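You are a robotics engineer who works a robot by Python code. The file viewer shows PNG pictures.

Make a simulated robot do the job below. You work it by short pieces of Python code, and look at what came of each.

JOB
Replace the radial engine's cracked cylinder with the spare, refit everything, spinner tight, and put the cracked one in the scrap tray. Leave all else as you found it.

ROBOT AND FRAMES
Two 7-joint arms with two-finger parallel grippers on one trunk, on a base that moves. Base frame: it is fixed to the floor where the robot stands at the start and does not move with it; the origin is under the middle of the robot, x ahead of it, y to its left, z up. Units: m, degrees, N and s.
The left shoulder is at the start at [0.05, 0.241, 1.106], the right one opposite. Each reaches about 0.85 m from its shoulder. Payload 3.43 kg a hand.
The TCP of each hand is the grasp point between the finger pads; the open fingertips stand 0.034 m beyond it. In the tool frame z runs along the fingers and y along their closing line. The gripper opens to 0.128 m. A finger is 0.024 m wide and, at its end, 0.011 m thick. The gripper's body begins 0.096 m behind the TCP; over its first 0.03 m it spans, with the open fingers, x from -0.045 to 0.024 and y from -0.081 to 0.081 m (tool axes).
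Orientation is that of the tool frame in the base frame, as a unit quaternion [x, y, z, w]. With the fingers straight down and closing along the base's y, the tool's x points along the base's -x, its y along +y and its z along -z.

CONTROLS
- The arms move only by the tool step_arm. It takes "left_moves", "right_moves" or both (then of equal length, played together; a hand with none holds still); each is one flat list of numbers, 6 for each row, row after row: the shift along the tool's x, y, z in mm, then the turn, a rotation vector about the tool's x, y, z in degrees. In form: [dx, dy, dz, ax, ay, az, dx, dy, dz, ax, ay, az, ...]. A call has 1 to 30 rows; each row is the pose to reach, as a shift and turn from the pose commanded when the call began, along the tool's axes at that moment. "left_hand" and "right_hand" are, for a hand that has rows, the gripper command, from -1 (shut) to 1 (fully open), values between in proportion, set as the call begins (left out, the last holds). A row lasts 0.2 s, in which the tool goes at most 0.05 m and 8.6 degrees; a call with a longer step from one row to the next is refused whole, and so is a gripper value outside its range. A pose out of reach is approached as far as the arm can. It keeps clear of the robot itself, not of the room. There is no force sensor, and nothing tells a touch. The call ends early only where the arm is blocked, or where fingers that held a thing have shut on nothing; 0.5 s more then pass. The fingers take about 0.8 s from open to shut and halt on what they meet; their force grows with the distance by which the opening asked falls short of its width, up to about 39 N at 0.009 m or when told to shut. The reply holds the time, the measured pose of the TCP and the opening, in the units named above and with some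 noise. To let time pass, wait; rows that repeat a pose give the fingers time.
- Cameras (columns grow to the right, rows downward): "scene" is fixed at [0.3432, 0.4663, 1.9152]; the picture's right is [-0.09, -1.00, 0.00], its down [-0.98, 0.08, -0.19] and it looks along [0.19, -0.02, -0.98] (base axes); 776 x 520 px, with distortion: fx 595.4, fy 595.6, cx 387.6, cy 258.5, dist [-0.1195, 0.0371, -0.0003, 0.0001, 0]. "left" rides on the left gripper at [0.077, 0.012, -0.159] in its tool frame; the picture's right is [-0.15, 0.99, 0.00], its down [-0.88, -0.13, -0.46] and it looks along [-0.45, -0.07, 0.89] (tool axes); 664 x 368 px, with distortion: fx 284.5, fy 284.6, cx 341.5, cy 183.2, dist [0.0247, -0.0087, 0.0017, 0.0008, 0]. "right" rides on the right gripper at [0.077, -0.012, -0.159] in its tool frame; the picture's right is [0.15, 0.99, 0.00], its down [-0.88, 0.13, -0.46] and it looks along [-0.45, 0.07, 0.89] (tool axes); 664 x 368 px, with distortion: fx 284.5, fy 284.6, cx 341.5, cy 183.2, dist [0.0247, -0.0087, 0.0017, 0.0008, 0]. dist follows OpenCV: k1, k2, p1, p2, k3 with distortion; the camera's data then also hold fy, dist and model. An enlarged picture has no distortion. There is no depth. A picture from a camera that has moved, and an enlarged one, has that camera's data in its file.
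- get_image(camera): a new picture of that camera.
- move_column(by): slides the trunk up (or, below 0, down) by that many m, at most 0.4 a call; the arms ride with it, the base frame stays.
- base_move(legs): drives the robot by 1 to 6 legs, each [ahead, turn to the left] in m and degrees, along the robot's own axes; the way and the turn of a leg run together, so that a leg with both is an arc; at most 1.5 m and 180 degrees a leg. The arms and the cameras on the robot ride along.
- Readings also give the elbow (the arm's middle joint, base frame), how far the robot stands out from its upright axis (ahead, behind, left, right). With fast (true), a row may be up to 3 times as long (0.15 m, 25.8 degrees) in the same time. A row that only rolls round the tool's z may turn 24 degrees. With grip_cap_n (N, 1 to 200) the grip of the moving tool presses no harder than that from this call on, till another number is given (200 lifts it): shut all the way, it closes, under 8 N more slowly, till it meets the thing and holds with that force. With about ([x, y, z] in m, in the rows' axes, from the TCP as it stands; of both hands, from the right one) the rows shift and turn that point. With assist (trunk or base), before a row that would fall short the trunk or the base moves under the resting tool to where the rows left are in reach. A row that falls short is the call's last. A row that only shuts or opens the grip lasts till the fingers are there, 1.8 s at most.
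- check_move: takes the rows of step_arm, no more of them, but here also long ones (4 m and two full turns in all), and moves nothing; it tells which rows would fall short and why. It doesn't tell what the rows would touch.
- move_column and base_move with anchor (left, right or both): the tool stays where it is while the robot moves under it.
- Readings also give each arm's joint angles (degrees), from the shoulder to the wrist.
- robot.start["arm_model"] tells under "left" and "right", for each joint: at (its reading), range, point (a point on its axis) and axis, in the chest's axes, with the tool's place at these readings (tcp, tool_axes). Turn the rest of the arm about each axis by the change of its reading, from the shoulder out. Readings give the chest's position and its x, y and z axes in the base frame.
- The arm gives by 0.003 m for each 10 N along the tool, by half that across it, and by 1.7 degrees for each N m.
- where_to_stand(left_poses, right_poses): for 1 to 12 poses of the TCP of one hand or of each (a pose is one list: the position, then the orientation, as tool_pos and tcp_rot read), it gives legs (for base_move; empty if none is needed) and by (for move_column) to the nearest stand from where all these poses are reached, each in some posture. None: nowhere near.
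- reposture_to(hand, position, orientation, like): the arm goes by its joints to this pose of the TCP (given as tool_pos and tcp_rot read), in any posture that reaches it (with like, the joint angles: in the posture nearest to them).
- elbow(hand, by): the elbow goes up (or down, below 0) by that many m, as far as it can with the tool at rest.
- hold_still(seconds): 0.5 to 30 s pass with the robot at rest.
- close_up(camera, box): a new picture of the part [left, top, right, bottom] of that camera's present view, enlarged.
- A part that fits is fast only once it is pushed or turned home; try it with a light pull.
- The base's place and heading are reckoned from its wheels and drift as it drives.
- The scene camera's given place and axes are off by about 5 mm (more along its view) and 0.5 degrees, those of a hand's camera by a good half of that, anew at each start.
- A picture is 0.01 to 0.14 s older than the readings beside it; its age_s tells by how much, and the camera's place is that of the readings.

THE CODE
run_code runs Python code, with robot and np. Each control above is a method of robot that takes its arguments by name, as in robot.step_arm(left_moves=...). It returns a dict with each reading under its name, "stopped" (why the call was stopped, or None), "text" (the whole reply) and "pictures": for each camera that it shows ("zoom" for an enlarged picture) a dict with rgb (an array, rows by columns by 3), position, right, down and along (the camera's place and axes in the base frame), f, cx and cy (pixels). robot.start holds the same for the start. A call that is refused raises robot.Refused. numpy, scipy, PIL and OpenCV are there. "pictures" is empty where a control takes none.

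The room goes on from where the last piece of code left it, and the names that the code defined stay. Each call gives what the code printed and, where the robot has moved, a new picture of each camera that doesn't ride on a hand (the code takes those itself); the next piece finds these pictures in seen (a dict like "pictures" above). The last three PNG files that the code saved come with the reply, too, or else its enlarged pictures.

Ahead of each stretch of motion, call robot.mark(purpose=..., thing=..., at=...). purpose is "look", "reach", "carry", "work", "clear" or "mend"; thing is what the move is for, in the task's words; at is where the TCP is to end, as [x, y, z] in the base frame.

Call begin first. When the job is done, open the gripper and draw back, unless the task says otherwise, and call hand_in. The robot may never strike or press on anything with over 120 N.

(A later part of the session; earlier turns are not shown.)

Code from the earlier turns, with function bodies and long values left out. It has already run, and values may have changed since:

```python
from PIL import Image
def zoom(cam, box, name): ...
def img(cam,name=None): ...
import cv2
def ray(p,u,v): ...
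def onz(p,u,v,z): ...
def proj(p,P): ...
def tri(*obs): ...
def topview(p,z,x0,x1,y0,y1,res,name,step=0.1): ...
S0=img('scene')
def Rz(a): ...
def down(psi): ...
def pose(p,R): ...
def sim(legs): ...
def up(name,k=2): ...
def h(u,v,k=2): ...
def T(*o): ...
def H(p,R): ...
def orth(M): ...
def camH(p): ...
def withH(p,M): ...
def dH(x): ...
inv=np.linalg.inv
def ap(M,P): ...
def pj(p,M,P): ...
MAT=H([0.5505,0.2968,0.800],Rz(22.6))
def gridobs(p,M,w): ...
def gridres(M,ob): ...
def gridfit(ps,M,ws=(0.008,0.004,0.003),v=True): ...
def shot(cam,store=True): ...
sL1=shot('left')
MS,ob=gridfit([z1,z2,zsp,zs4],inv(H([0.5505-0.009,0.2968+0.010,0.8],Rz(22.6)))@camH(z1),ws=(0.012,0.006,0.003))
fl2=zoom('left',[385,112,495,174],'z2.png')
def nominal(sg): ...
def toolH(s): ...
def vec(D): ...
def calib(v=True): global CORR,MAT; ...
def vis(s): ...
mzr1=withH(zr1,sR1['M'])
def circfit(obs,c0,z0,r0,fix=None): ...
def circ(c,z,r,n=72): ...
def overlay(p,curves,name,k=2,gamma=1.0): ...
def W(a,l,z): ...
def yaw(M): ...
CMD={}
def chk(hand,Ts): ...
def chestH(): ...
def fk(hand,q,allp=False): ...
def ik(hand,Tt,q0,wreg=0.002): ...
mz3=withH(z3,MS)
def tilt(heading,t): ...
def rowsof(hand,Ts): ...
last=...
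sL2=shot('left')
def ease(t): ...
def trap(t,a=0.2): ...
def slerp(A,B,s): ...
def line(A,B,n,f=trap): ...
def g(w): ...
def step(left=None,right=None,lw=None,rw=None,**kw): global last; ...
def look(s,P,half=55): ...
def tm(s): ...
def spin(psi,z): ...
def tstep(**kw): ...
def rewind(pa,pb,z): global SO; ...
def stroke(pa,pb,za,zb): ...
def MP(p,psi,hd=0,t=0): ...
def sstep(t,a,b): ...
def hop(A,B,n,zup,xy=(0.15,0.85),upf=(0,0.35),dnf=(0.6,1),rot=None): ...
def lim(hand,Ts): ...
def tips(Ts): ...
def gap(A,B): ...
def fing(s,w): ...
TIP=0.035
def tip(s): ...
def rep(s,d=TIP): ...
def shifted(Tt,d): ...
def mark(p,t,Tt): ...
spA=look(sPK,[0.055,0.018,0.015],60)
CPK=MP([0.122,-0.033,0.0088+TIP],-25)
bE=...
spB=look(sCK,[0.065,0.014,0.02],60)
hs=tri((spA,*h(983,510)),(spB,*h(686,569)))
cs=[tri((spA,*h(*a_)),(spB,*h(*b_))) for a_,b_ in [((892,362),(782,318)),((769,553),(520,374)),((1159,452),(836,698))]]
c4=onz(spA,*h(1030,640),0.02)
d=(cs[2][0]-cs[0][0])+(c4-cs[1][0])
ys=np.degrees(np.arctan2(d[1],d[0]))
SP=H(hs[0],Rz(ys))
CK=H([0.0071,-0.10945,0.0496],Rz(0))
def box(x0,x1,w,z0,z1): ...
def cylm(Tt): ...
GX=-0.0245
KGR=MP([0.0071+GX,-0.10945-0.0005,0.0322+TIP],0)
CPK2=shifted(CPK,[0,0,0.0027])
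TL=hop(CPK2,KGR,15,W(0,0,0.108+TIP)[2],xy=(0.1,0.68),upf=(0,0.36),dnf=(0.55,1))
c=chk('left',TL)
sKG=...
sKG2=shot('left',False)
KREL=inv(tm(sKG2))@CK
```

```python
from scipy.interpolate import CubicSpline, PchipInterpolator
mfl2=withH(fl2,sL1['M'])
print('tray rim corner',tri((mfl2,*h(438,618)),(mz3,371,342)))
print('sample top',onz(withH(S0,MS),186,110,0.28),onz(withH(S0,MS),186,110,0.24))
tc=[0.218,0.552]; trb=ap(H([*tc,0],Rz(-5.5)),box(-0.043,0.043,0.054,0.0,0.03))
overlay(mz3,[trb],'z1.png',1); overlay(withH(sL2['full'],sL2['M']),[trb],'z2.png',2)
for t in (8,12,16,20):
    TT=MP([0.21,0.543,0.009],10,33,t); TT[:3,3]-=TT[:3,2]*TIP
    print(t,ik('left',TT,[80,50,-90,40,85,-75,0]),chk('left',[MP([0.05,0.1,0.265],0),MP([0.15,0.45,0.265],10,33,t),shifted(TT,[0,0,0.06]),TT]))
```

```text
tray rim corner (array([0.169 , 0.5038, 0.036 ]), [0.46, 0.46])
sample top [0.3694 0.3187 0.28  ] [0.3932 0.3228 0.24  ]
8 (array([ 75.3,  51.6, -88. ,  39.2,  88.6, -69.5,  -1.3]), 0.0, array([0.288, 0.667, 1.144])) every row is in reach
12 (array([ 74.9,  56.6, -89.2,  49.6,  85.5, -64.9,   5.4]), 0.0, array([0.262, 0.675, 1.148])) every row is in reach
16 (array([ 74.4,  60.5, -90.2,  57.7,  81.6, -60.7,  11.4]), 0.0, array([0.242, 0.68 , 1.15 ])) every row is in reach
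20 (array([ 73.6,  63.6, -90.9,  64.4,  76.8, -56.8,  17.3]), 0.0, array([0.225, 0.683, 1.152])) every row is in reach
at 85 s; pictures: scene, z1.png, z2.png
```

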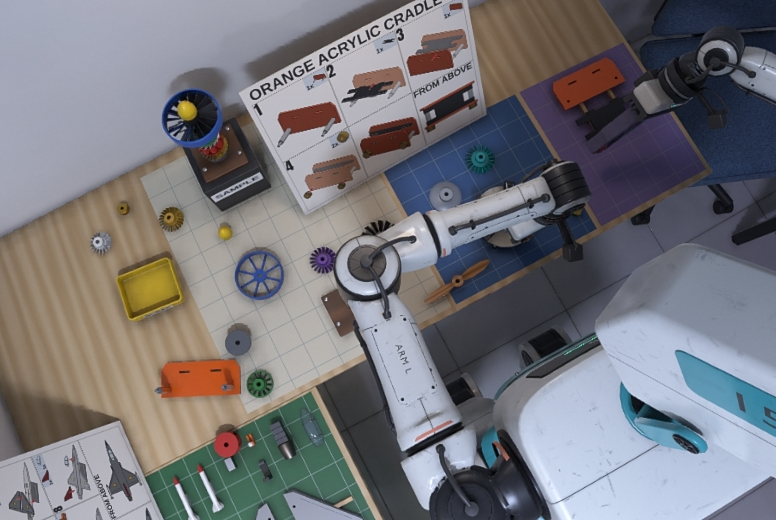

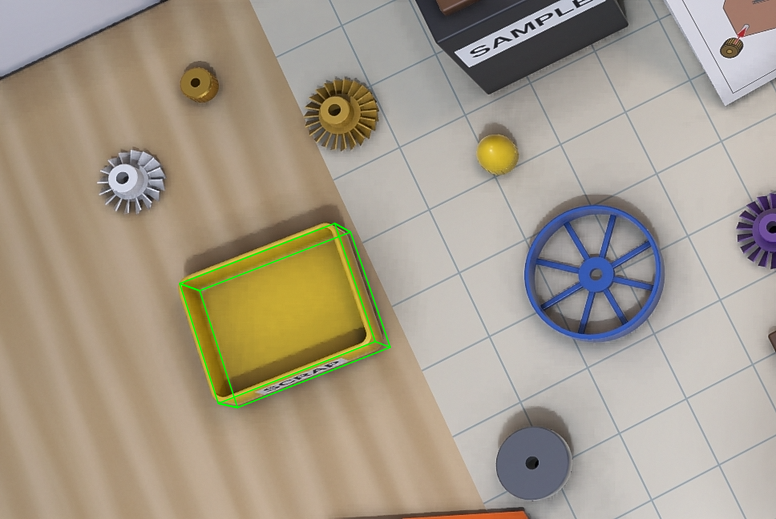

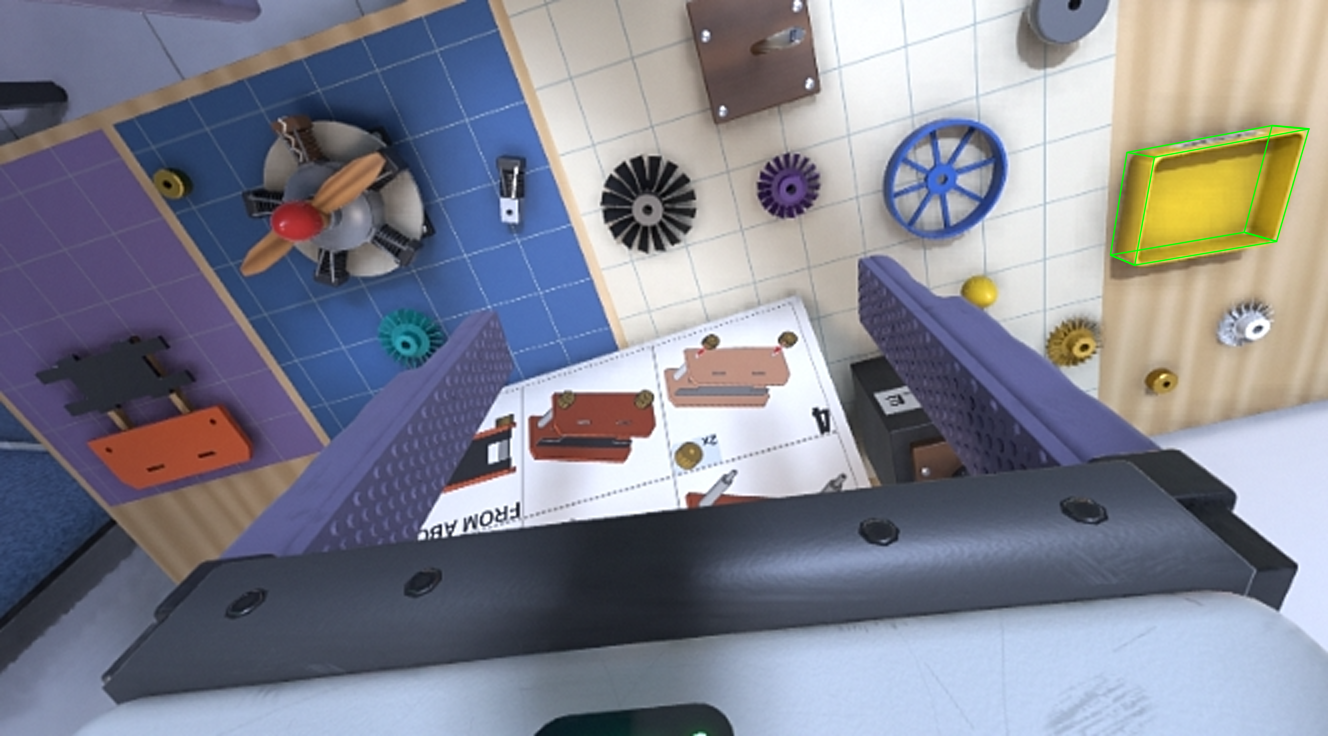

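```python
def curve(A,way,B,n,rot=(0.1,0.85),a=0.2):
    P=np.array([ap(A,[0,0,TIP])]+[ap(MAT,w) for w in way]+[ap(B,[0,0,TIP])])
    d=np.r_[0,np.cumsum(np.linalg.norm(np.diff(P,axis=0),axis=1))]; f=PchipInterpolator(d,P)
    u=np.linspace(0,d[-1],800); Q=f(u); s=np.r_[0,np.cumsum(np.linalg.norm(np.diff(Q,axis=0),axis=1))]
    out=[]
    for i in range(1,n+1):
        t=i/n; p=f(np.interp(trap(t,a)*s[-1],s,u)); R=slerp(A,B,trap((t-rot[0])/(rot[1]-rot[0])))
        out.append(H(p-R.apply([0,0,TIP]),R))
    return out
TT=MP([0.211,0.546,0.008],0,25,8); TT[:3,3]-=TT[:3,2]*TIP
TL=curve(CMD['left'],[(-0.014,-0.07,0.13),(0.04,0.07,0.215),(0.09,0.22,0.23),(0.15,0.40,0.19),(0.205,0.53,0.09),(0.211,0.546,0.045)],TT,26,a=0.25)
print(lim('left',TL)); c=chk('left',TL); print(c)
if c.startswith('every'):
    mark('carry','cracked cylinder',TT); step(left=TL)
    overlay(img('left'),[],'z1.png',1)
    srS=shot('right',False); bS=look(srS,[0.007,-0.11,0.045],55); overlay(bS,[],'z2.png',2,0.7)
```

```text
(np.float64(44.3), np.float64(0.5))
every row is in reach
left t 90.3 pos [0.5351, 0.8807, 0.8427] err mm [0.3 0.5 0.6] deg(world) [0.18 0.05 0.22] w 0.019 q [72.3, 51.4, -80.3, 37.9, 84.7, -70.9, -12.7] elbow [0.2843, 0.6643, 1.1377]
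grid n 379 mad mm 0.019
right cam delta mm [ 0.2829 -0.2357 -0.1339] deg [-0.0362  0.0397  0.0627]
at 90 s; pictures: scene, z1.png, z2.png
```

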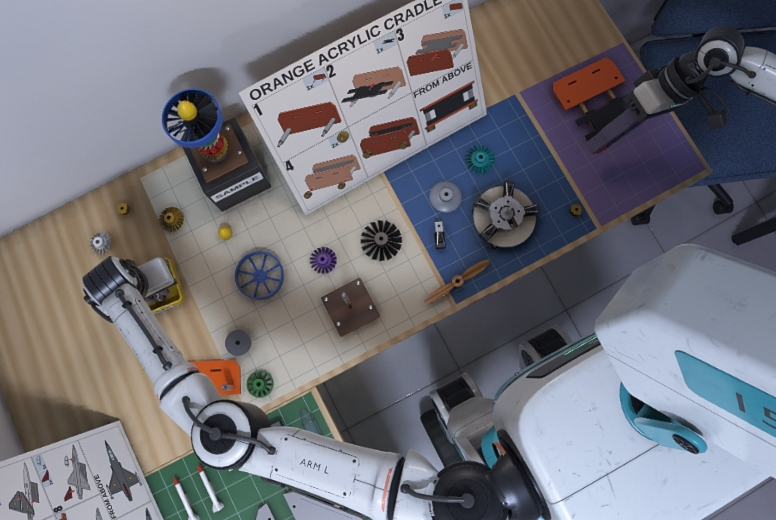

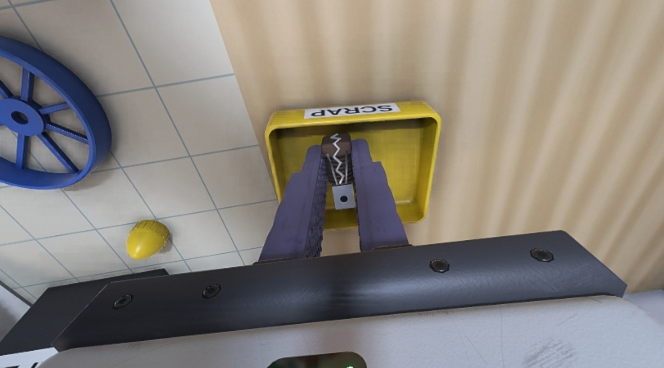

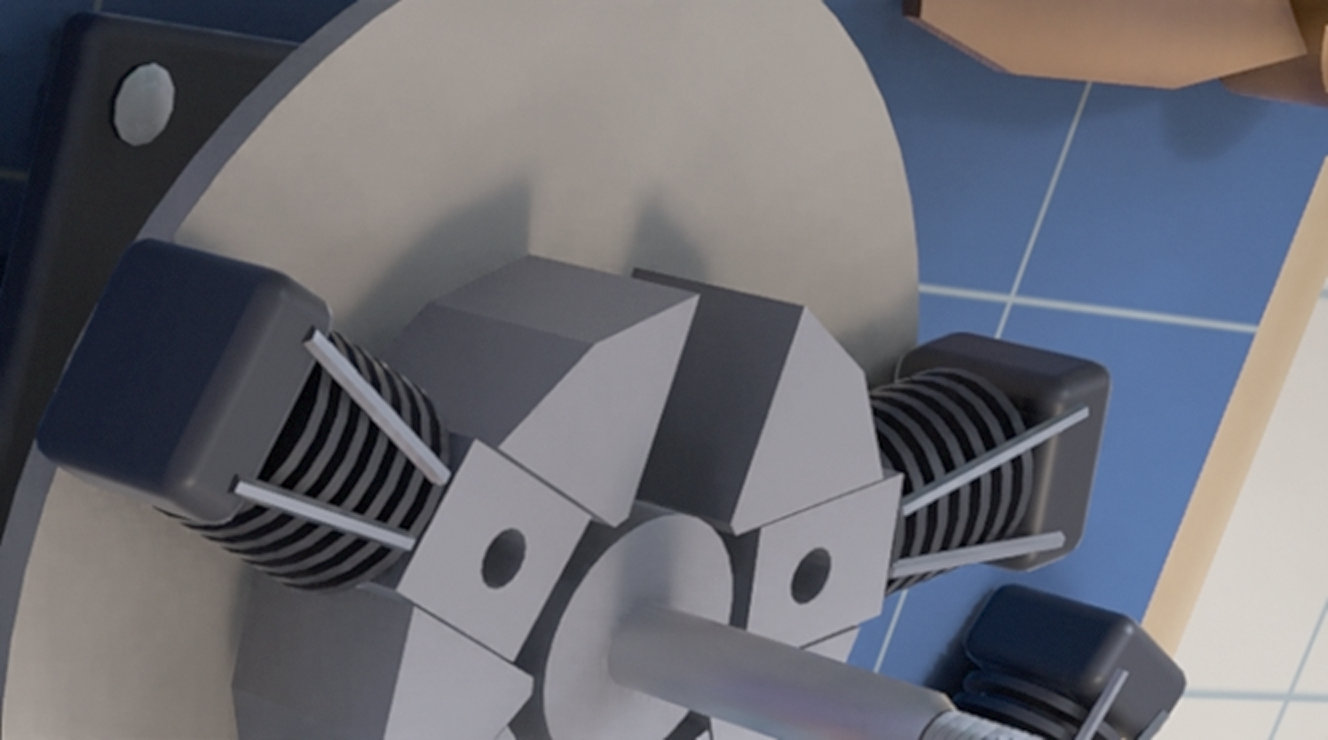

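```python
zS=withH(zoom('scene',[465,185,545,255],'z3.png'),MS)
gpt=ap(SP,[GX,0,0]); SGR=MP([gpt[0],gpt[1]-0.0003,0.0026+TIP],ys)
TL=curve(TT,[(0.211,0.546,0.045),(0.205,0.53,0.09),(0.16,0.40,0.19),(0.11,0.23,0.225),(0.075,0.09,0.16),(gpt[0]+0.002,gpt[1]+0.006,0.075),(gpt[0],gpt[1],0.04)],SGR,25,a=0.25)
print(lim('left',TL)); c=chk('left',TL); print(c)
if c.startswith('every'):
    mark('clear','cracked cylinder',TT); step(left=[TT],lw=0.038)
    overlay(img('left'),[],'z1.png',1)
    mark('reach','spare cylinder',SGR); step(left=TL)
    sSG=shot('left',False); rep(sSG); print(gpt)
    a=look(sSG,ap(SP,[-0.016,0,-0.005]),70); overlay(a,cylm(SP)[:2],'z2.png',1,0.8)
overlay(zS,[],'z3.png',2,0.8)
```

```text
(np.float64(41.7), np.float64(1.6))
every row is in reach
left t 90.9 pos [0.5347, 0.8802, 0.8408] err mm [-0.1  0.  -1.3] deg(world) [0.18 0.05 0.22] w 0.0381 q [72.2, 51.3, -80.3, 37.9, 84.7, -70.8, -12.8] elbow [0.2843, 0.6643, 1.1377]
left t 96.2 pos [0.5907, 0.3362, 0.8363] err mm [-0.8  0.9 -0.7] deg(world) [-0.12 -0.01  0.13] w 0.0381 q [74.9, 21.7, -94.3, 99.1, 74.5, -82.6, 57.2] elbow [0.4118, 0.5736, 1.116]
grid n 162 mad mm 0.011
left cam delta mm [-0.3053 -0.5603  1.0528] deg [ 0.0407  0.0471 -0.0749]
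left tip(mat) mm [50.49 19.2   3.72] lean [-0.1  -0.01] yaw(mat) -22.29 | cmd tip [50.85 18.77  2.6 ]
[0.0509 0.0191 0.0196]
at 96 s; pictures: scene, z1.png, z2.png, z3.png
```

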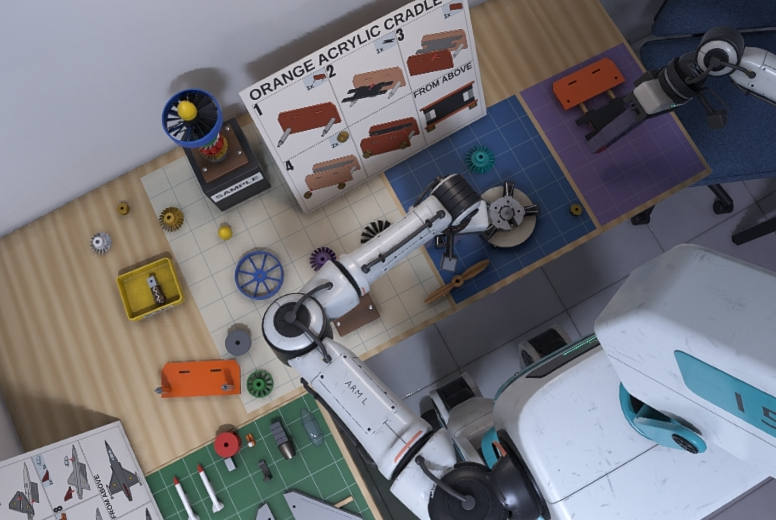

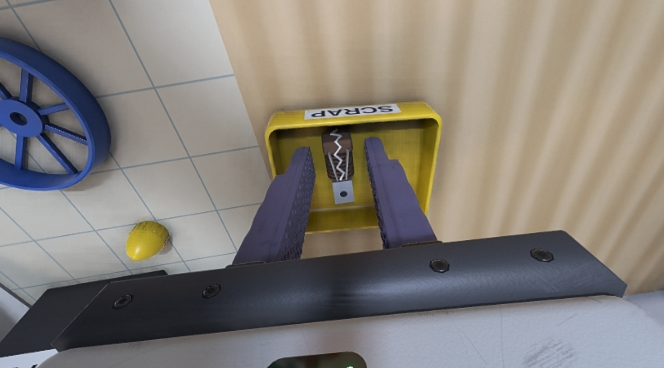

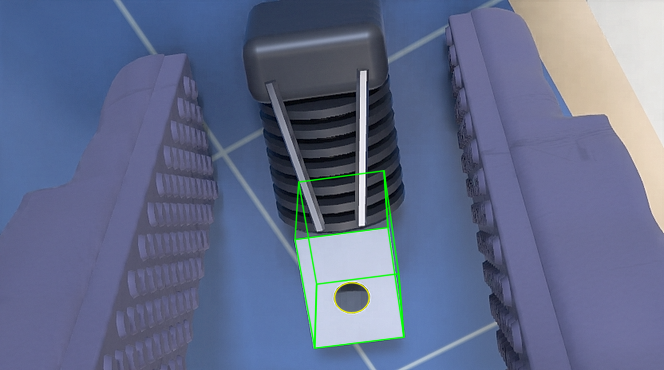

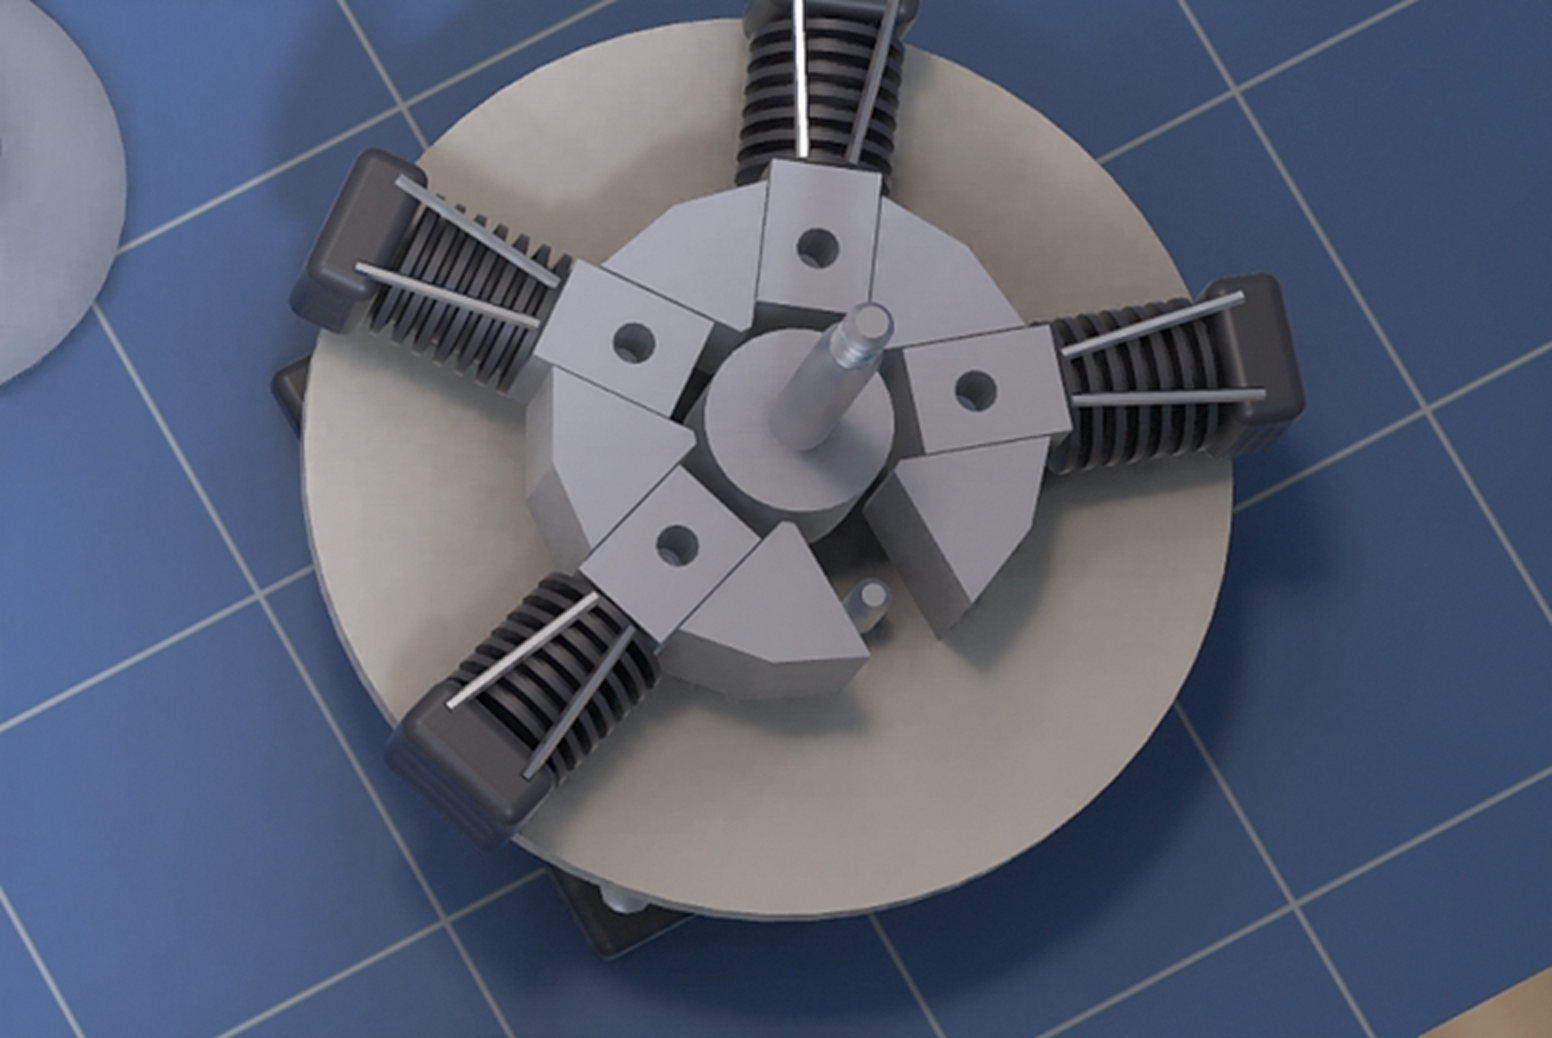

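```python
for a_,b_ in [((700,294),(972,601)),((804,307),(871,657)),((733,533),(794,522))]: print('slot',tri((bS,*h(*a_)),(zS,*h(*b_))))
print('pin',[onz(zS,*h(873,595),z) for z in(0.04,0.042,0.044)])
step(left=[SGR],lw=0)
sSG2=shot('left',False); rep(sSG2); SREL=inv(tm(sSG2))@SP; print(vec(inv(KREL)@SREL))
a=look(sSG2,ap(SP,[-0.008,0,-0.005]),55); overlay(a,cylm(SP)[:2],'z1.png',1,0.8)
if 0.016<last['left_width']<0.023:
    tt=ap(CK@inv(SREL),[0,0,TIP]); print('tip target',tt)
    SAB=MP([tt[0]+0.0003,tt[1]-0.0005,tt[2]+0.0232+TIP],0.1)
    TL=curve(SGR,[(gpt[0]-0.001,gpt[1]-0.001,0.035),(0.022,-0.015,0.078),(-0.013,-0.075,0.084),(tt[0],tt[1]+0.001,0.07)],SAB,14,a=0.35)
    print(lim('left',TL))
    mark('carry','spare cylinder',SAB); step(left=TL)
    sA=shot('left',False); rep(sA); sr=shot('right',False); print('spare vs seat',vec(inv(CK)@tm(sA)@SREL))
    aA=look(sA,[0.0,-0.1095,0.068],55); bA=look(sr,[0.005,-0.11,0.055],55)
    overlay(aA,cylm(tm(sA)@SREL)[:2],'z2.png',2,0.8); overlay(bA,cylm(tm(sA)@SREL)[:2],'z3.png',2,0.7)
```

```text
slot (array([-0.0008, -0.1169,  0.05  ]), [0.06, 0.06])
slot (array([-0.0009, -0.102 ,  0.0497]), [0.28, 0.28])
slot (array([ 0.019 , -0.1021,  0.0503]), [0.5, 0.5])
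pin [array([ 0.0069, -0.1094,  0.04  ]), array([ 0.0067, -0.1087,  0.042 ]), array([ 0.0064, -0.1081,  0.044 ])]
left t 97.0 pos [0.5906, 0.3363, 0.8363] err mm [-0.9  1.  -0.7] deg(world) [-0.12 -0.01  0.13] w 0.0189 q [74.9, 21.8, -94.3, 99.1, 74.5, -82.5, 57.2] elbow [0.4118, 0.5736, 1.116]
grid n 163 mad mm 0.011
left cam delta mm [-0.3536 -1.2595  1.6619] deg [ 0.0258  0.0438 -0.0676]
left tip(mat) mm [50.24 19.41  2.91] lean [-0.06 -0.03] yaw(mat) -22.29 | cmd tip [50.85 18.77  2.6 ]
[ 0.409   0.0569 -0.2509 -0.0221  0.0126 -0.1966]
tip target [-0.0181 -0.1094  0.0329]
(np.float64(24.0), np.float64(2.7))
left t 100.1 pos [0.577, 0.1911, 0.8904] err mm [-0.2  0.9 -0. ] deg(world) [ 0.04 -0.23  0.04] w 0.0189 q [78.3, 0.1, -91.3, 95.7, 78.0, -89.7, 96.6] elbow [0.4743, 0.4715, 1.1328]
grid n 312 mad mm 0.021
left cam delta mm [ 0.086  -0.4122  0.4574] deg [-0.0629  0.0378 -0.023 ]
left tip(mat) mm [ -18.1  -108.67   57.21] lean [ 0.12 -0.06] yaw(mat) 0.19 | cmd tip [ -17.8  -109.87   56.07]
grid n 369 mad mm 0.016
right cam delta mm [ 0.1597 -0.2705  0.044 ] deg [-0.0282  0.0363  0.0604]
spare vs seat [-0.0559  0.7145 24.4124 -0.0139 -0.1651  0.0038]
at 100 s; pictures: scene, z1.png, z2.png, z3.png
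```

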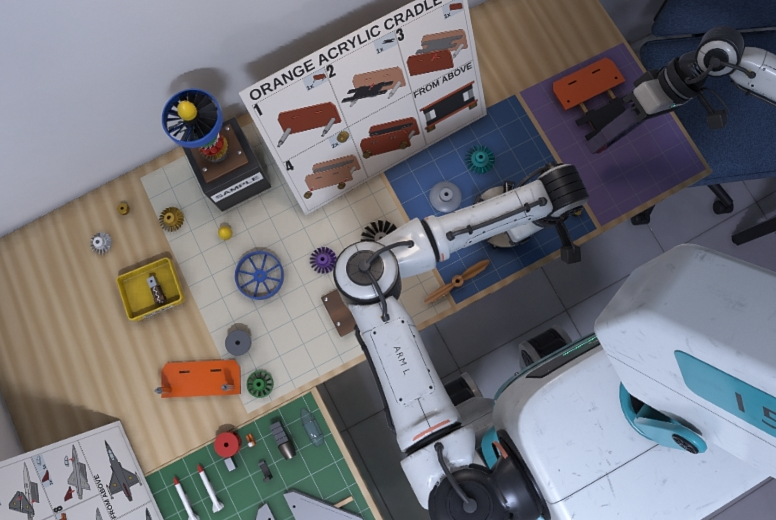

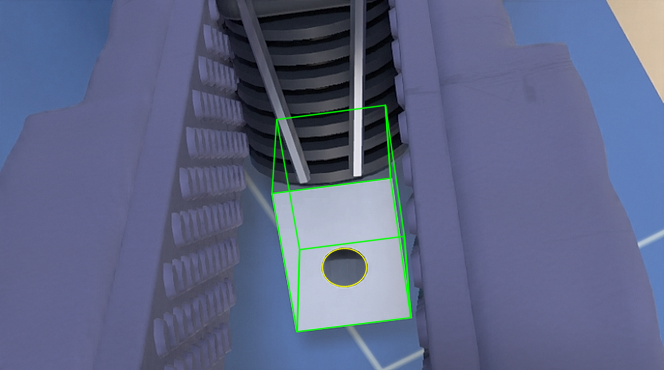

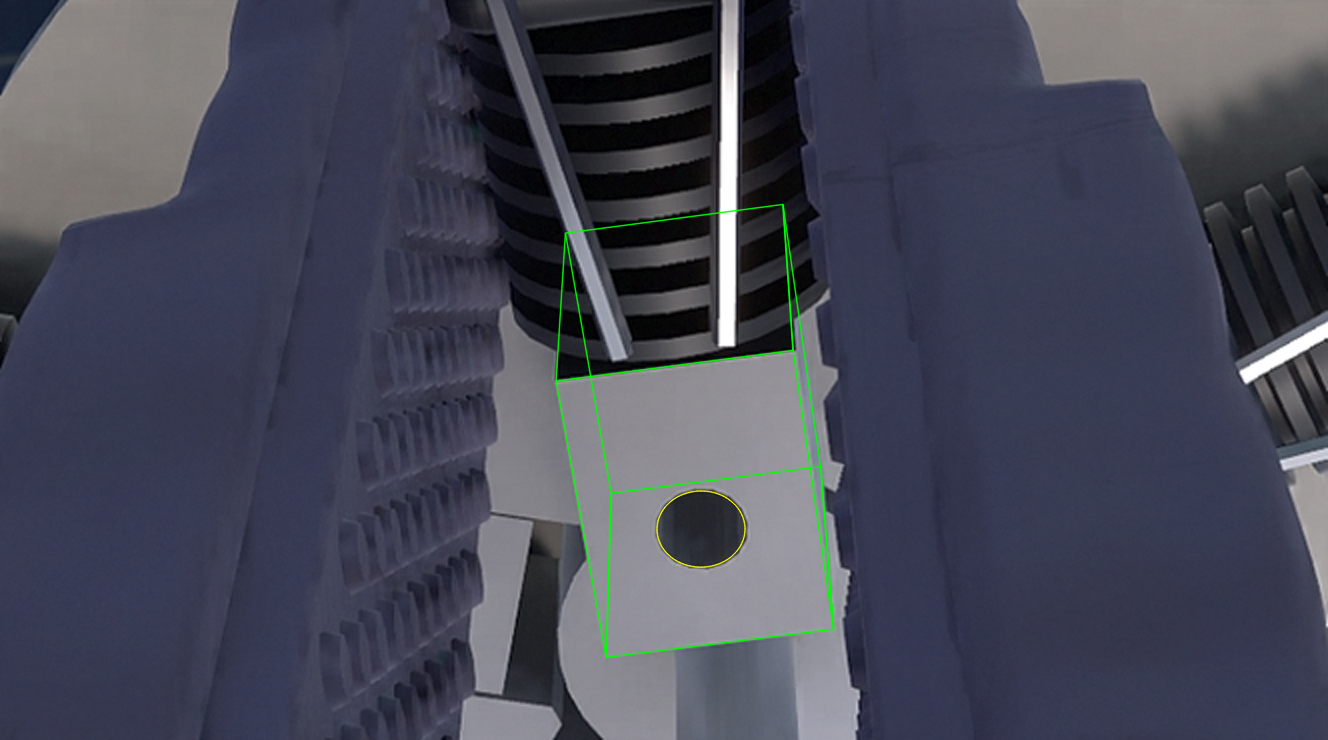

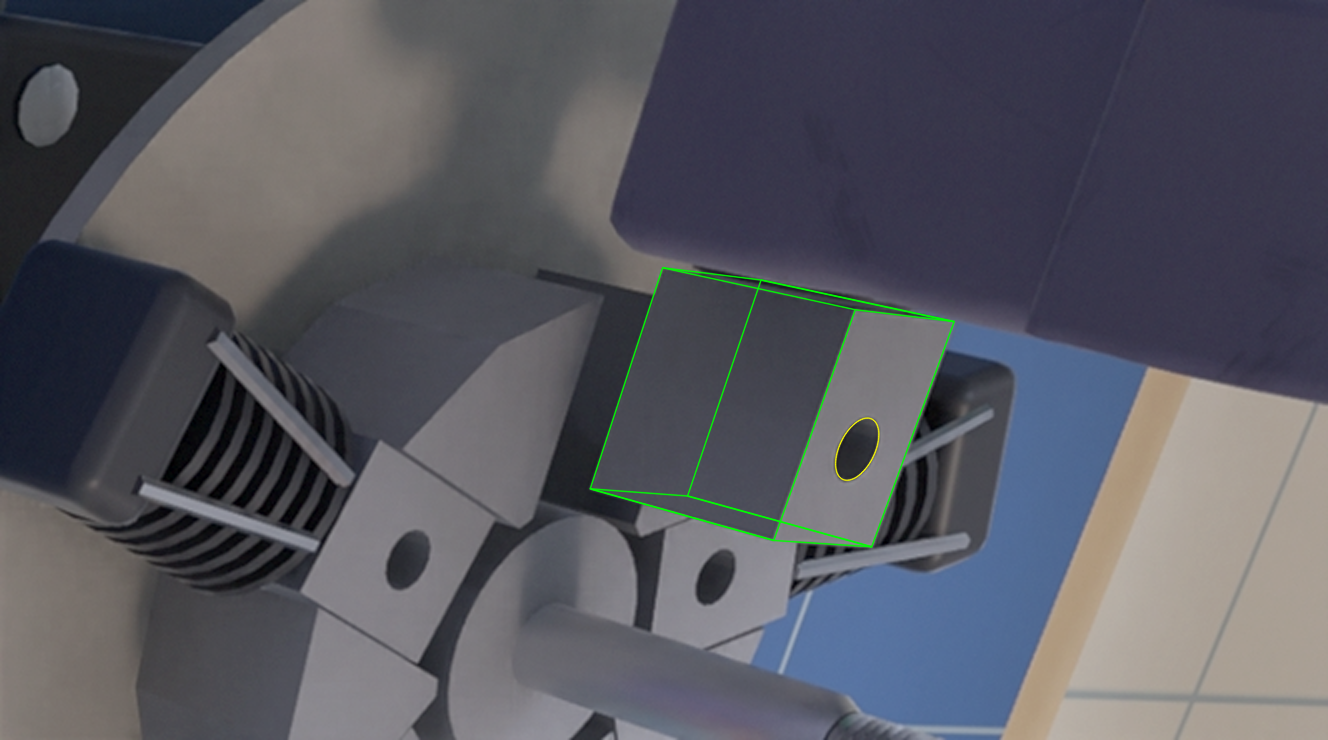

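```python
def seat():
    s=shot('left',False); v=vec(inv(CK)@tm(s)@SREL); print('spare vs seat',v.round(2)); return s,v
Tn=shifted(CMD['left'],[0,-0.0007,-0.003]); mark('work','spare cylinder',shifted(Tn,[0,0,-0.021]))
step(left=line(CMD['left'],Tn,2,ease)); s,v=seat()
if abs(v[1])<0.3 and abs(v[0])<0.7:
    Tn=shifted(CMD['left'],[-v[0]/2000,-v[1]/2000,-0.005]); step(left=line(CMD['left'],Tn,2,ease)); s,v=seat()
sr=shot('right',False); bA=look(sr,[0.005,-0.11,0.055],55); overlay(bA,cylm(tm(s)@SREL)[:2],'z3.png',2,0.7)
```

```text
left t 100.8 pos [0.5778, 0.1903, 0.887] err mm [ 0.4  0.7 -0.4] deg(world) [ 0.02 -0.12  0.04] w 0.0189 q [77.9, -0.1, -91.6, 95.3, 77.6, -89.4, 96.5] elbow [0.4713, 0.4735, 1.1293]
grid n 309 mad mm 0.021
left cam delta mm [0.6    0.4614 0.5534] deg [0.1013 0.0632 0.0357]
spare vs seat [-0.74 -0.55 20.94 -0.04 -0.11  0.01]
grid n 371 mad mm 0.018
right cam delta mm [ 0.237  -0.2253 -0.0875] deg [-0.0382  0.0446  0.0566]
at 101 s; pictures: scene, z3.png
```

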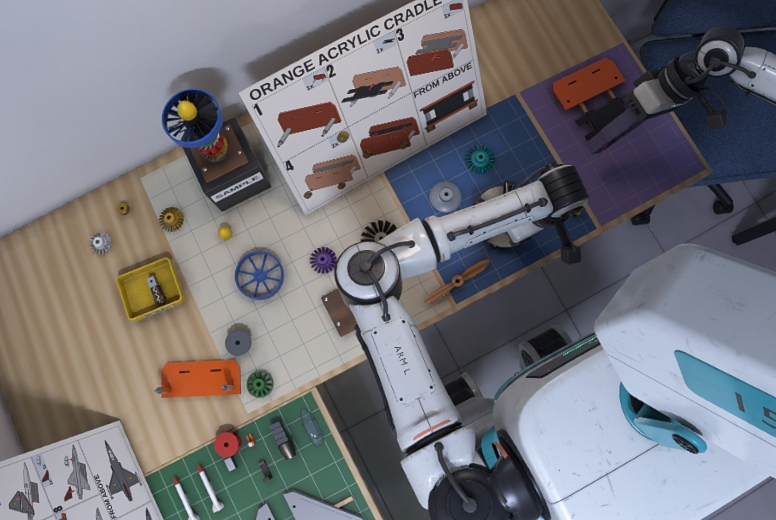

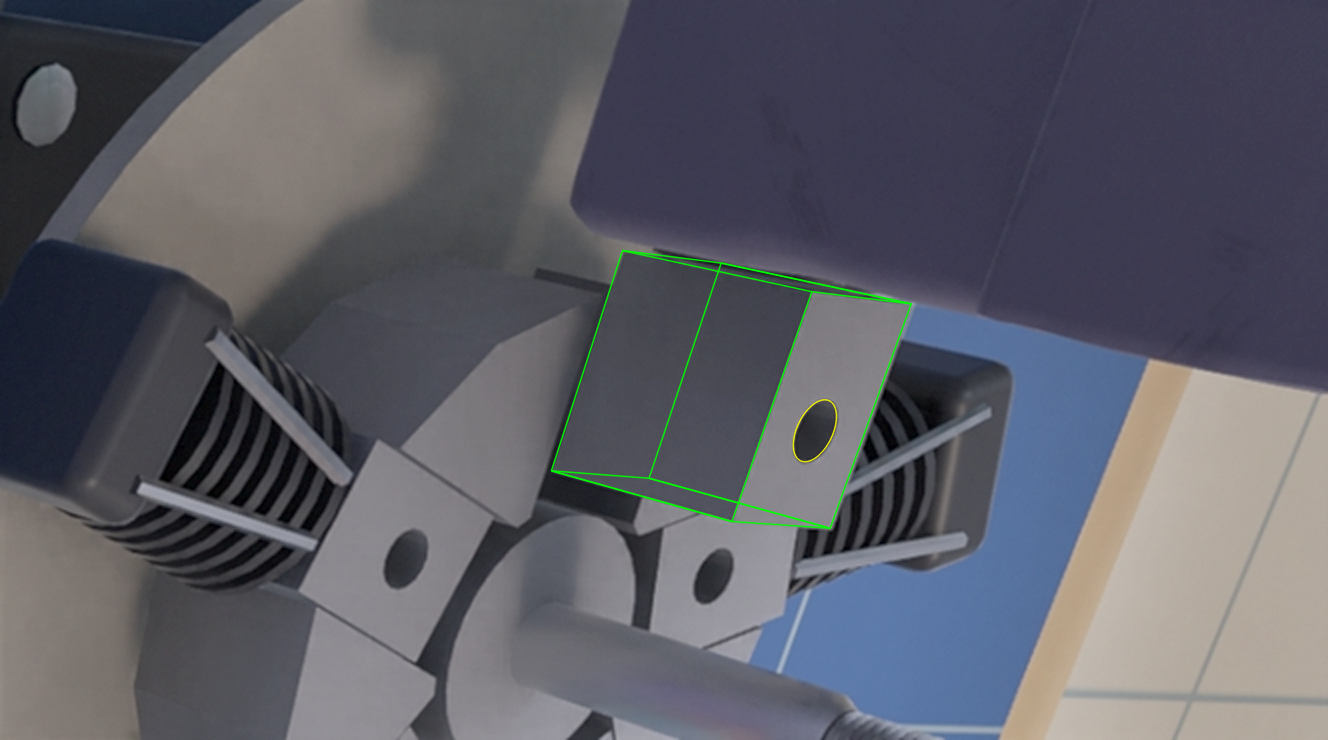

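```python
A=CMD['left'].copy()
step(left=[shifted(A,[0.0006,0.0005,-0.0003]),shifted(A,[0.0006,0.0005,-0.002]),shifted(A,[0.0006,0.0005,-0.004])]); s,v=seat()
sr=shot('right',False); bA=look(sr,[0.005,-0.11,0.055],55); overlay(bA,cylm(tm(s)@SREL)[:2],'z3.png',1,0.7)
```

```text
left t 101.8 pos [0.5776, 0.1911, 0.8826] err mm [-0.2  0.8 -0.8] deg(world) [ 0.02 -0.12  0.04] w 0.0189 q [77.5, 0.0, -92.0, 95.0, 77.3, -89.1, 96.2] elbow [0.4728, 0.4707, 1.1287]
grid n 310 mad mm 0.020
left cam delta mm [-0.5156  0.6263 -1.0427] deg [ 0.0843  0.0527 -0.0622]
spare vs seat [ 0.67  0.24 16.77 -0.03 -0.08  0.01]
grid n 370 mad mm 0.018
right cam delta mm [ 0.3172 -0.1847 -0.0924] deg [-0.0387  0.0416  0.0577]
at 102 s; pictures: scene, z3.png
```

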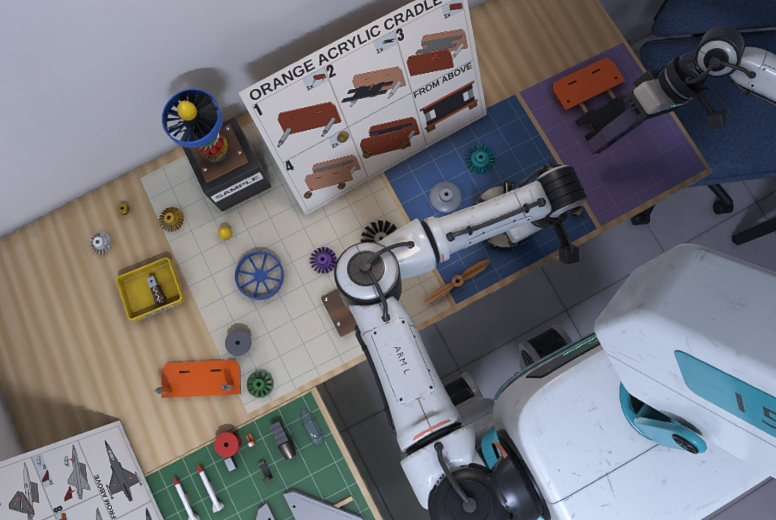

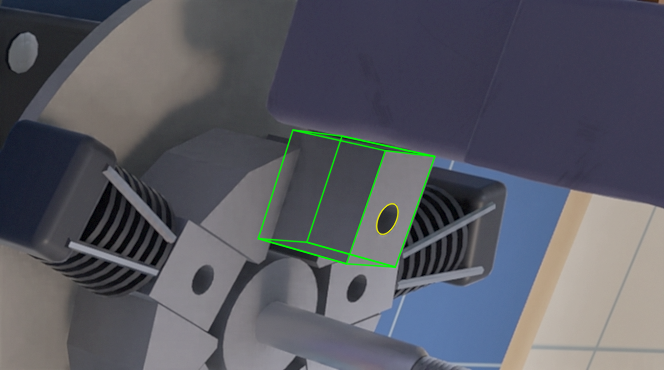

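```python
A=CMD['left'].copy()
step(left=[shifted(A,[-0.0004,-0.0001,-z]) for z in (0.002,0.0045,0.007,0.0095)]); s,v=seat()
if v[2]<8.3:
    Tn=shifted(CMD['left'],[0,0,-v[2]/1000-0.0025]); step(left=line(CMD['left'],Tn,4,ease)); s,v=seat()
sr=shot('right',False); bA=look(sr,[0.005,-0.11,0.055],55); overlay(bA,cylm(CK)[:2],'z3.png',2,0.7)
aA=look(s,[0.0,-0.1095,0.045],55); overlay(aA,cylm(CK)[:2],'z2.png',2,0.8)
```

```text
left t 103.0 pos [0.577, 0.1909, 0.8729] err mm [-0.5  0.9 -1. ] deg(world) [ 0.04 -0.23  0.04] w 0.0189 q [76.7, -0.1, -92.7, 94.6, 76.3, -88.4, 96.1] elbow [0.4744, 0.4697, 1.1235]
grid n 298 mad mm 0.020
left cam delta mm [0.3905 0.1831 0.2957] deg [ 0.0414  0.0037 -0.0493]
spare vs seat [ 0.04 -0.14  7.95  0.01 -0.12  0.02]
left t 104.1 pos [0.5773, 0.1904, 0.8676] err mm [-0.2  0.4  4.1] deg(world) [ 0.02 -0.12  0.04] w 0.0189 q [75.9, -0.2, -93.3, 94.0, 75.6, -87.7, 95.8] elbow [0.4715, 0.4703, 1.1189]
grid n 273 mad mm 0.019
left cam delta mm [ 0.1745  0.0419 -1.0739] deg [-0.0128  0.0284  0.0101]
spare vs seat [ 0.12 -0.43  0.1  -0.02 -0.06  0.03]
grid n 368 mad mm 0.018
right cam delta mm [-0.7585 -0.2433  0.5979] deg [-0.0658  0.016  -0.0139]
at 104 s; pictures: scene, z3.png, z2.png
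```

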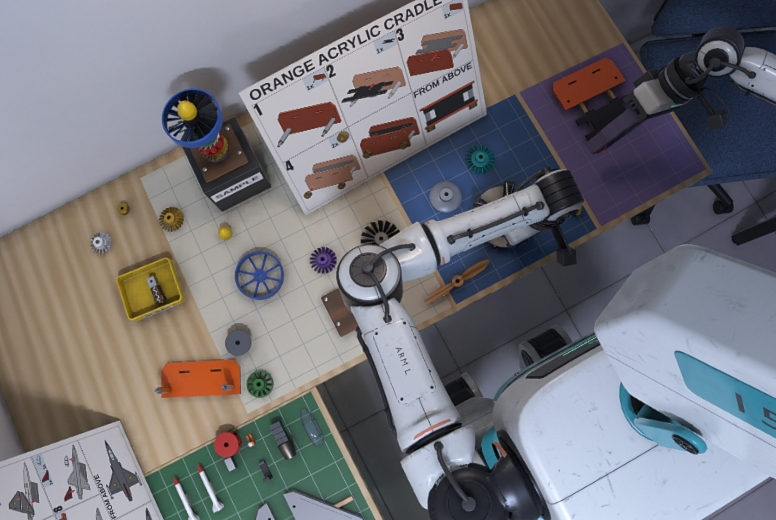

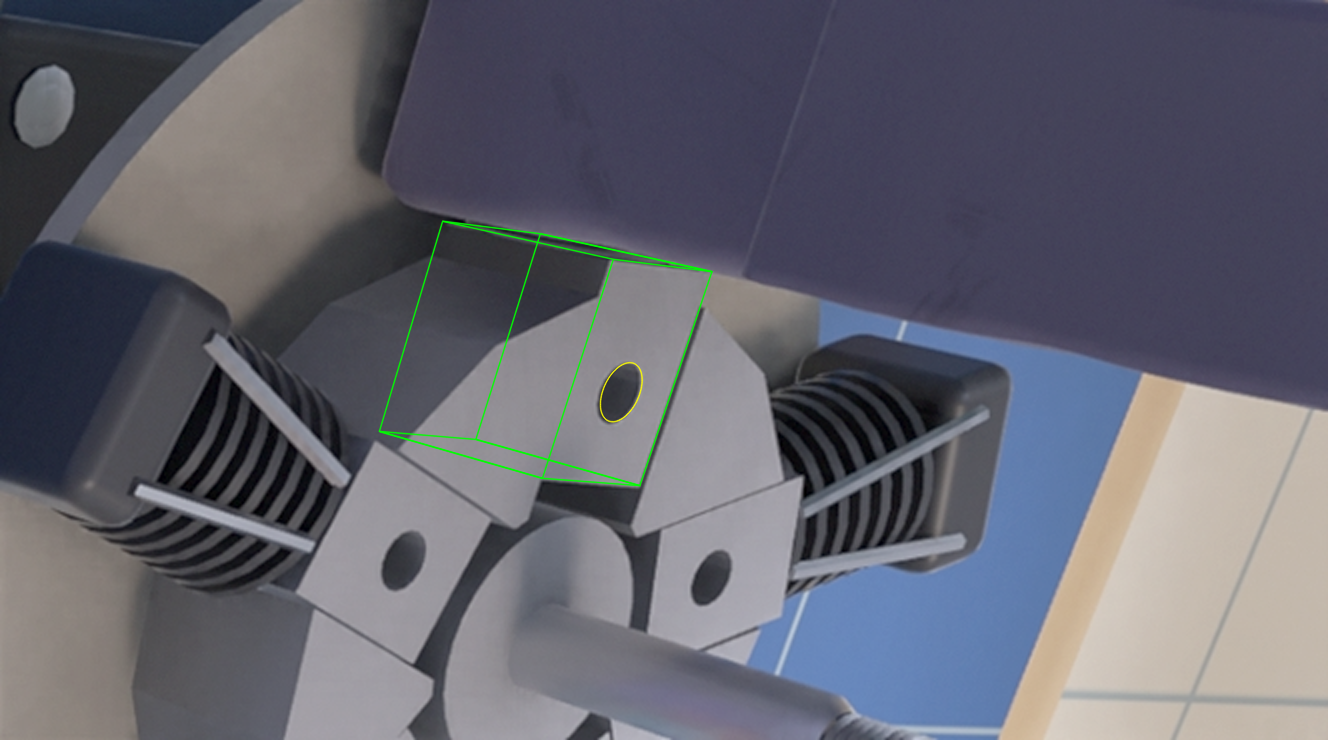

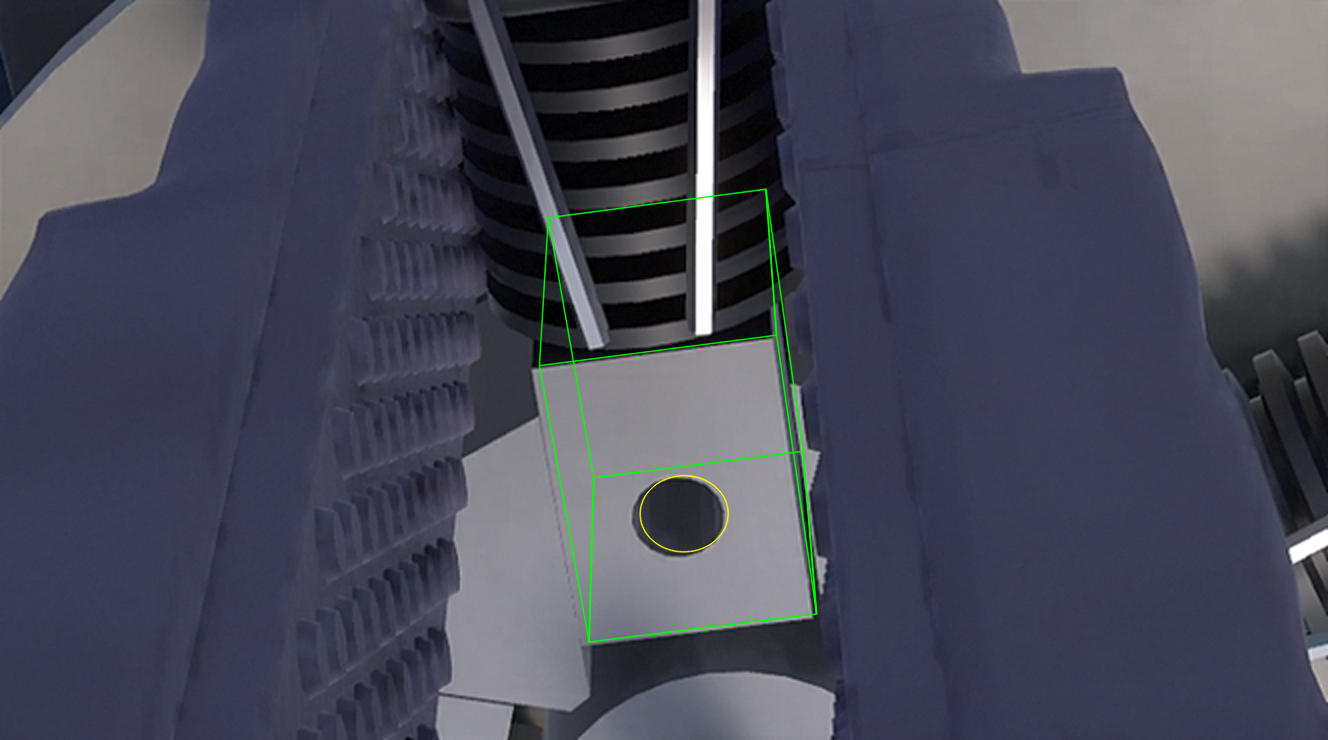

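```python
SEAT=shifted(CMD['left'],[0,0.0003,0.0025])
mark('work','spare cylinder',SEAT)
step(left=[shifted(SEAT,[0,0,-0.0045]),shifted(SEAT,[0,0,-0.0065])]); s,v=seat()
step(left=[shifted(SEAT,[0,0,z]) for z in (-0.003,0,0.0016)]); s,v=seat()
sr=shot('right',False); bA=look(sr,[0.005,-0.11,0.055],55); overlay(bA,cylm(CK)[:2],'z3.png',2,0.7)
aA=look(s,[0.0,-0.1095,0.045],55); overlay(aA,cylm(tm(s)@SREL)[:2],'z2.png',1,0.8)
```

```text
left t 104.7 pos [0.5773, 0.1903, 0.8676] err mm [-0.   0.   8.1] deg(world) [ 0.04 -0.23  0.18] w 0.0189 q [75.8, -0.3, -93.3, 93.9, 75.5, -87.8, 95.7] elbow [0.4715, 0.4703, 1.1189]
grid n 273 mad mm 0.019
left cam delta mm [ 0.1671  0.0633 -1.0881] deg [-0.0027  0.0296  0.0077]
spare vs seat [ 0.12 -0.45  0.09 -0.02 -0.1   0.05]
left t 105.8 pos [0.5786, 0.1911, 0.8677] err mm [1.3 0.8 0.1] deg(world) [ 0.04 -0.23  0.04] w 0.0189 q [76.0, -0.1, -93.1, 94.2, 75.6, -88.0, 95.8] elbow [0.47, 0.4744, 1.1199]
grid n 274 mad mm 0.019
left cam delta mm [-0.2363 -0.2273  0.5884] deg [ 0.0982  0.0362 -0.0135]
spare vs seat [ 0.33 -0.41  1.4  -0.04 -0.11  0.01]
grid n 368 mad mm 0.019
right cam delta mm [-0.6796 -0.2643  0.6201] deg [-0.0616  0.021  -0.0161]
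at 106 s; pictures: scene, z3.png, z2.png
```

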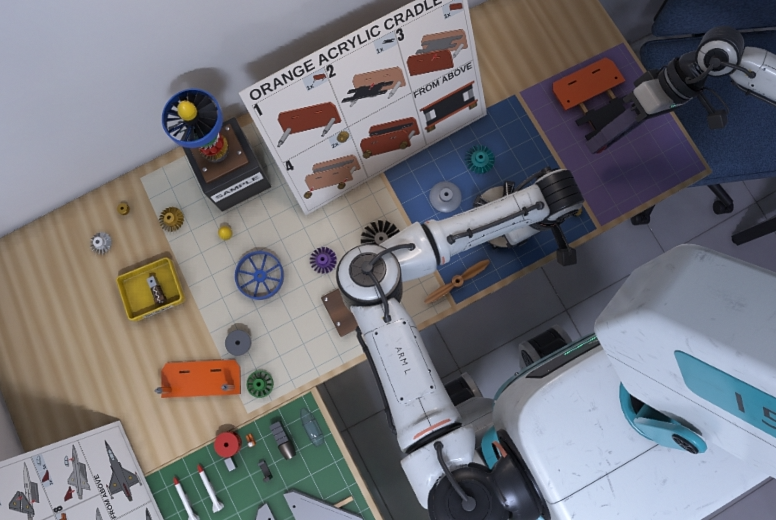

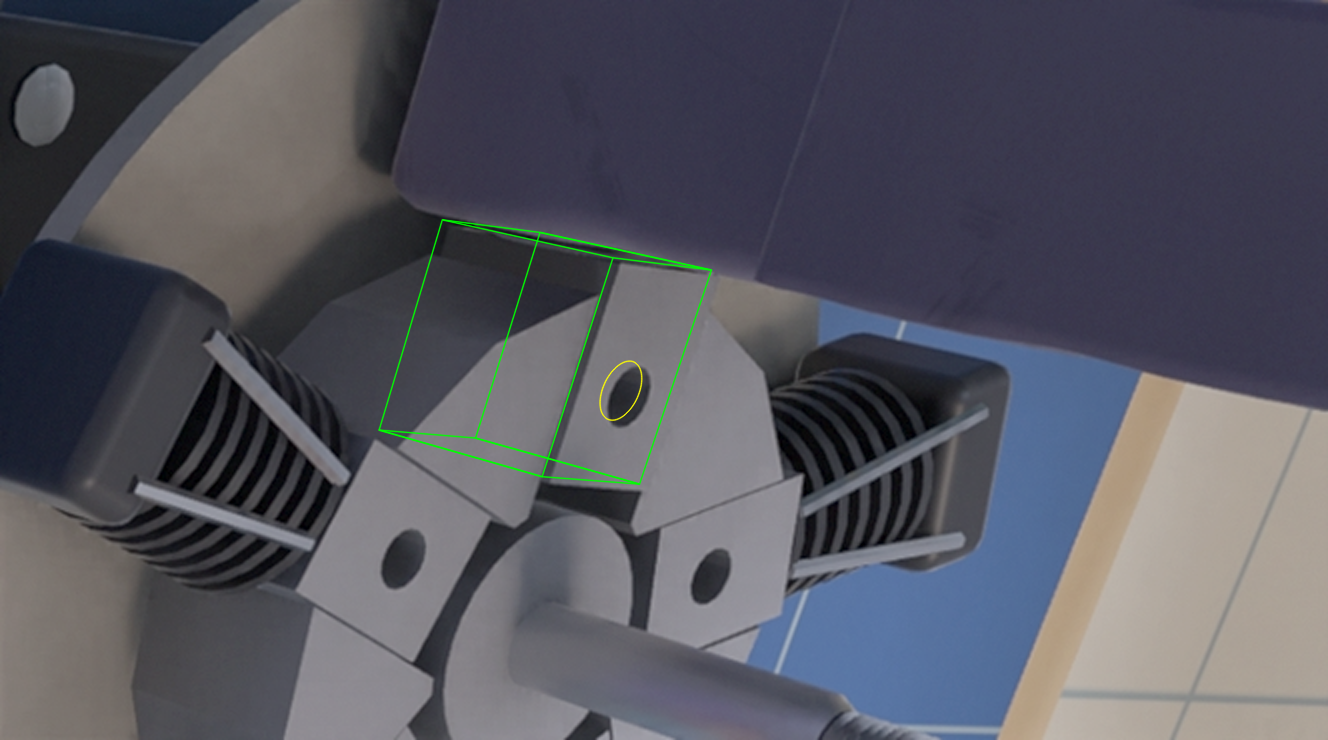

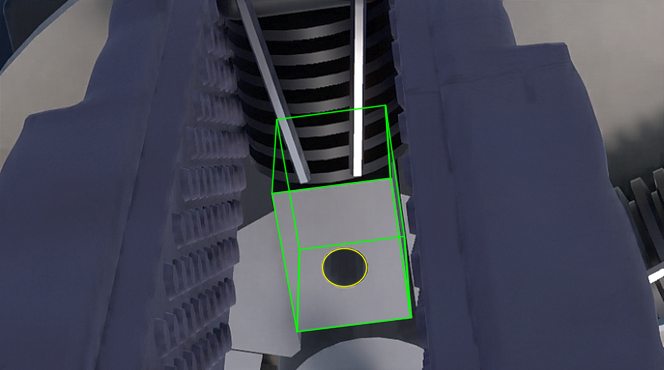

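```python
def rect(s,z,c,half=0.016,res=0.00005):
    xs=np.arange(c[0]+half,c[0]-half,-res); ys_=np.arange(c[1]+half,c[1]-half,-res)
    X,Y=np.meshgrid(xs,ys_,indexing='ij'); p=s['ps'][4]
    uv=pj(p,s['M'],np.stack([X,Y,np.full(X.shape,z)],-1)).astype(np.float32)
    im=cv2.remap(np.asarray(p['rgb']).astype(np.uint8),uv[...,0],uv[...,1],cv2.INTER_CUBIC)
    gy=im.astype(float).mean(2); rr=np.hypot(X-c[0],Y-c[1]); th=(np.median(gy[rr<0.002])+np.median(gy[(rr>0.004)&(rr<0.005)]))/2
    m=(gy<th)&(rr<0.0045); print('hole centre mm',(X[m].mean()*1000).round(2),(Y[m].mean()*1000).round(2),'r',np.sqrt(m.sum()/np.pi)*res*1000)
    return im
Image.fromarray(np.hstack([rect(s_,0.0496,CK[:2,3]) for s_ in (sKG,sKG2)])).save('z1.png')
```

```text
hole centre mm 7.21 -109.57 r 2.667847269816914
hole centre mm 7.38 -109.65 r 2.672019975056778
at 106 s; pictures: z1.png
```

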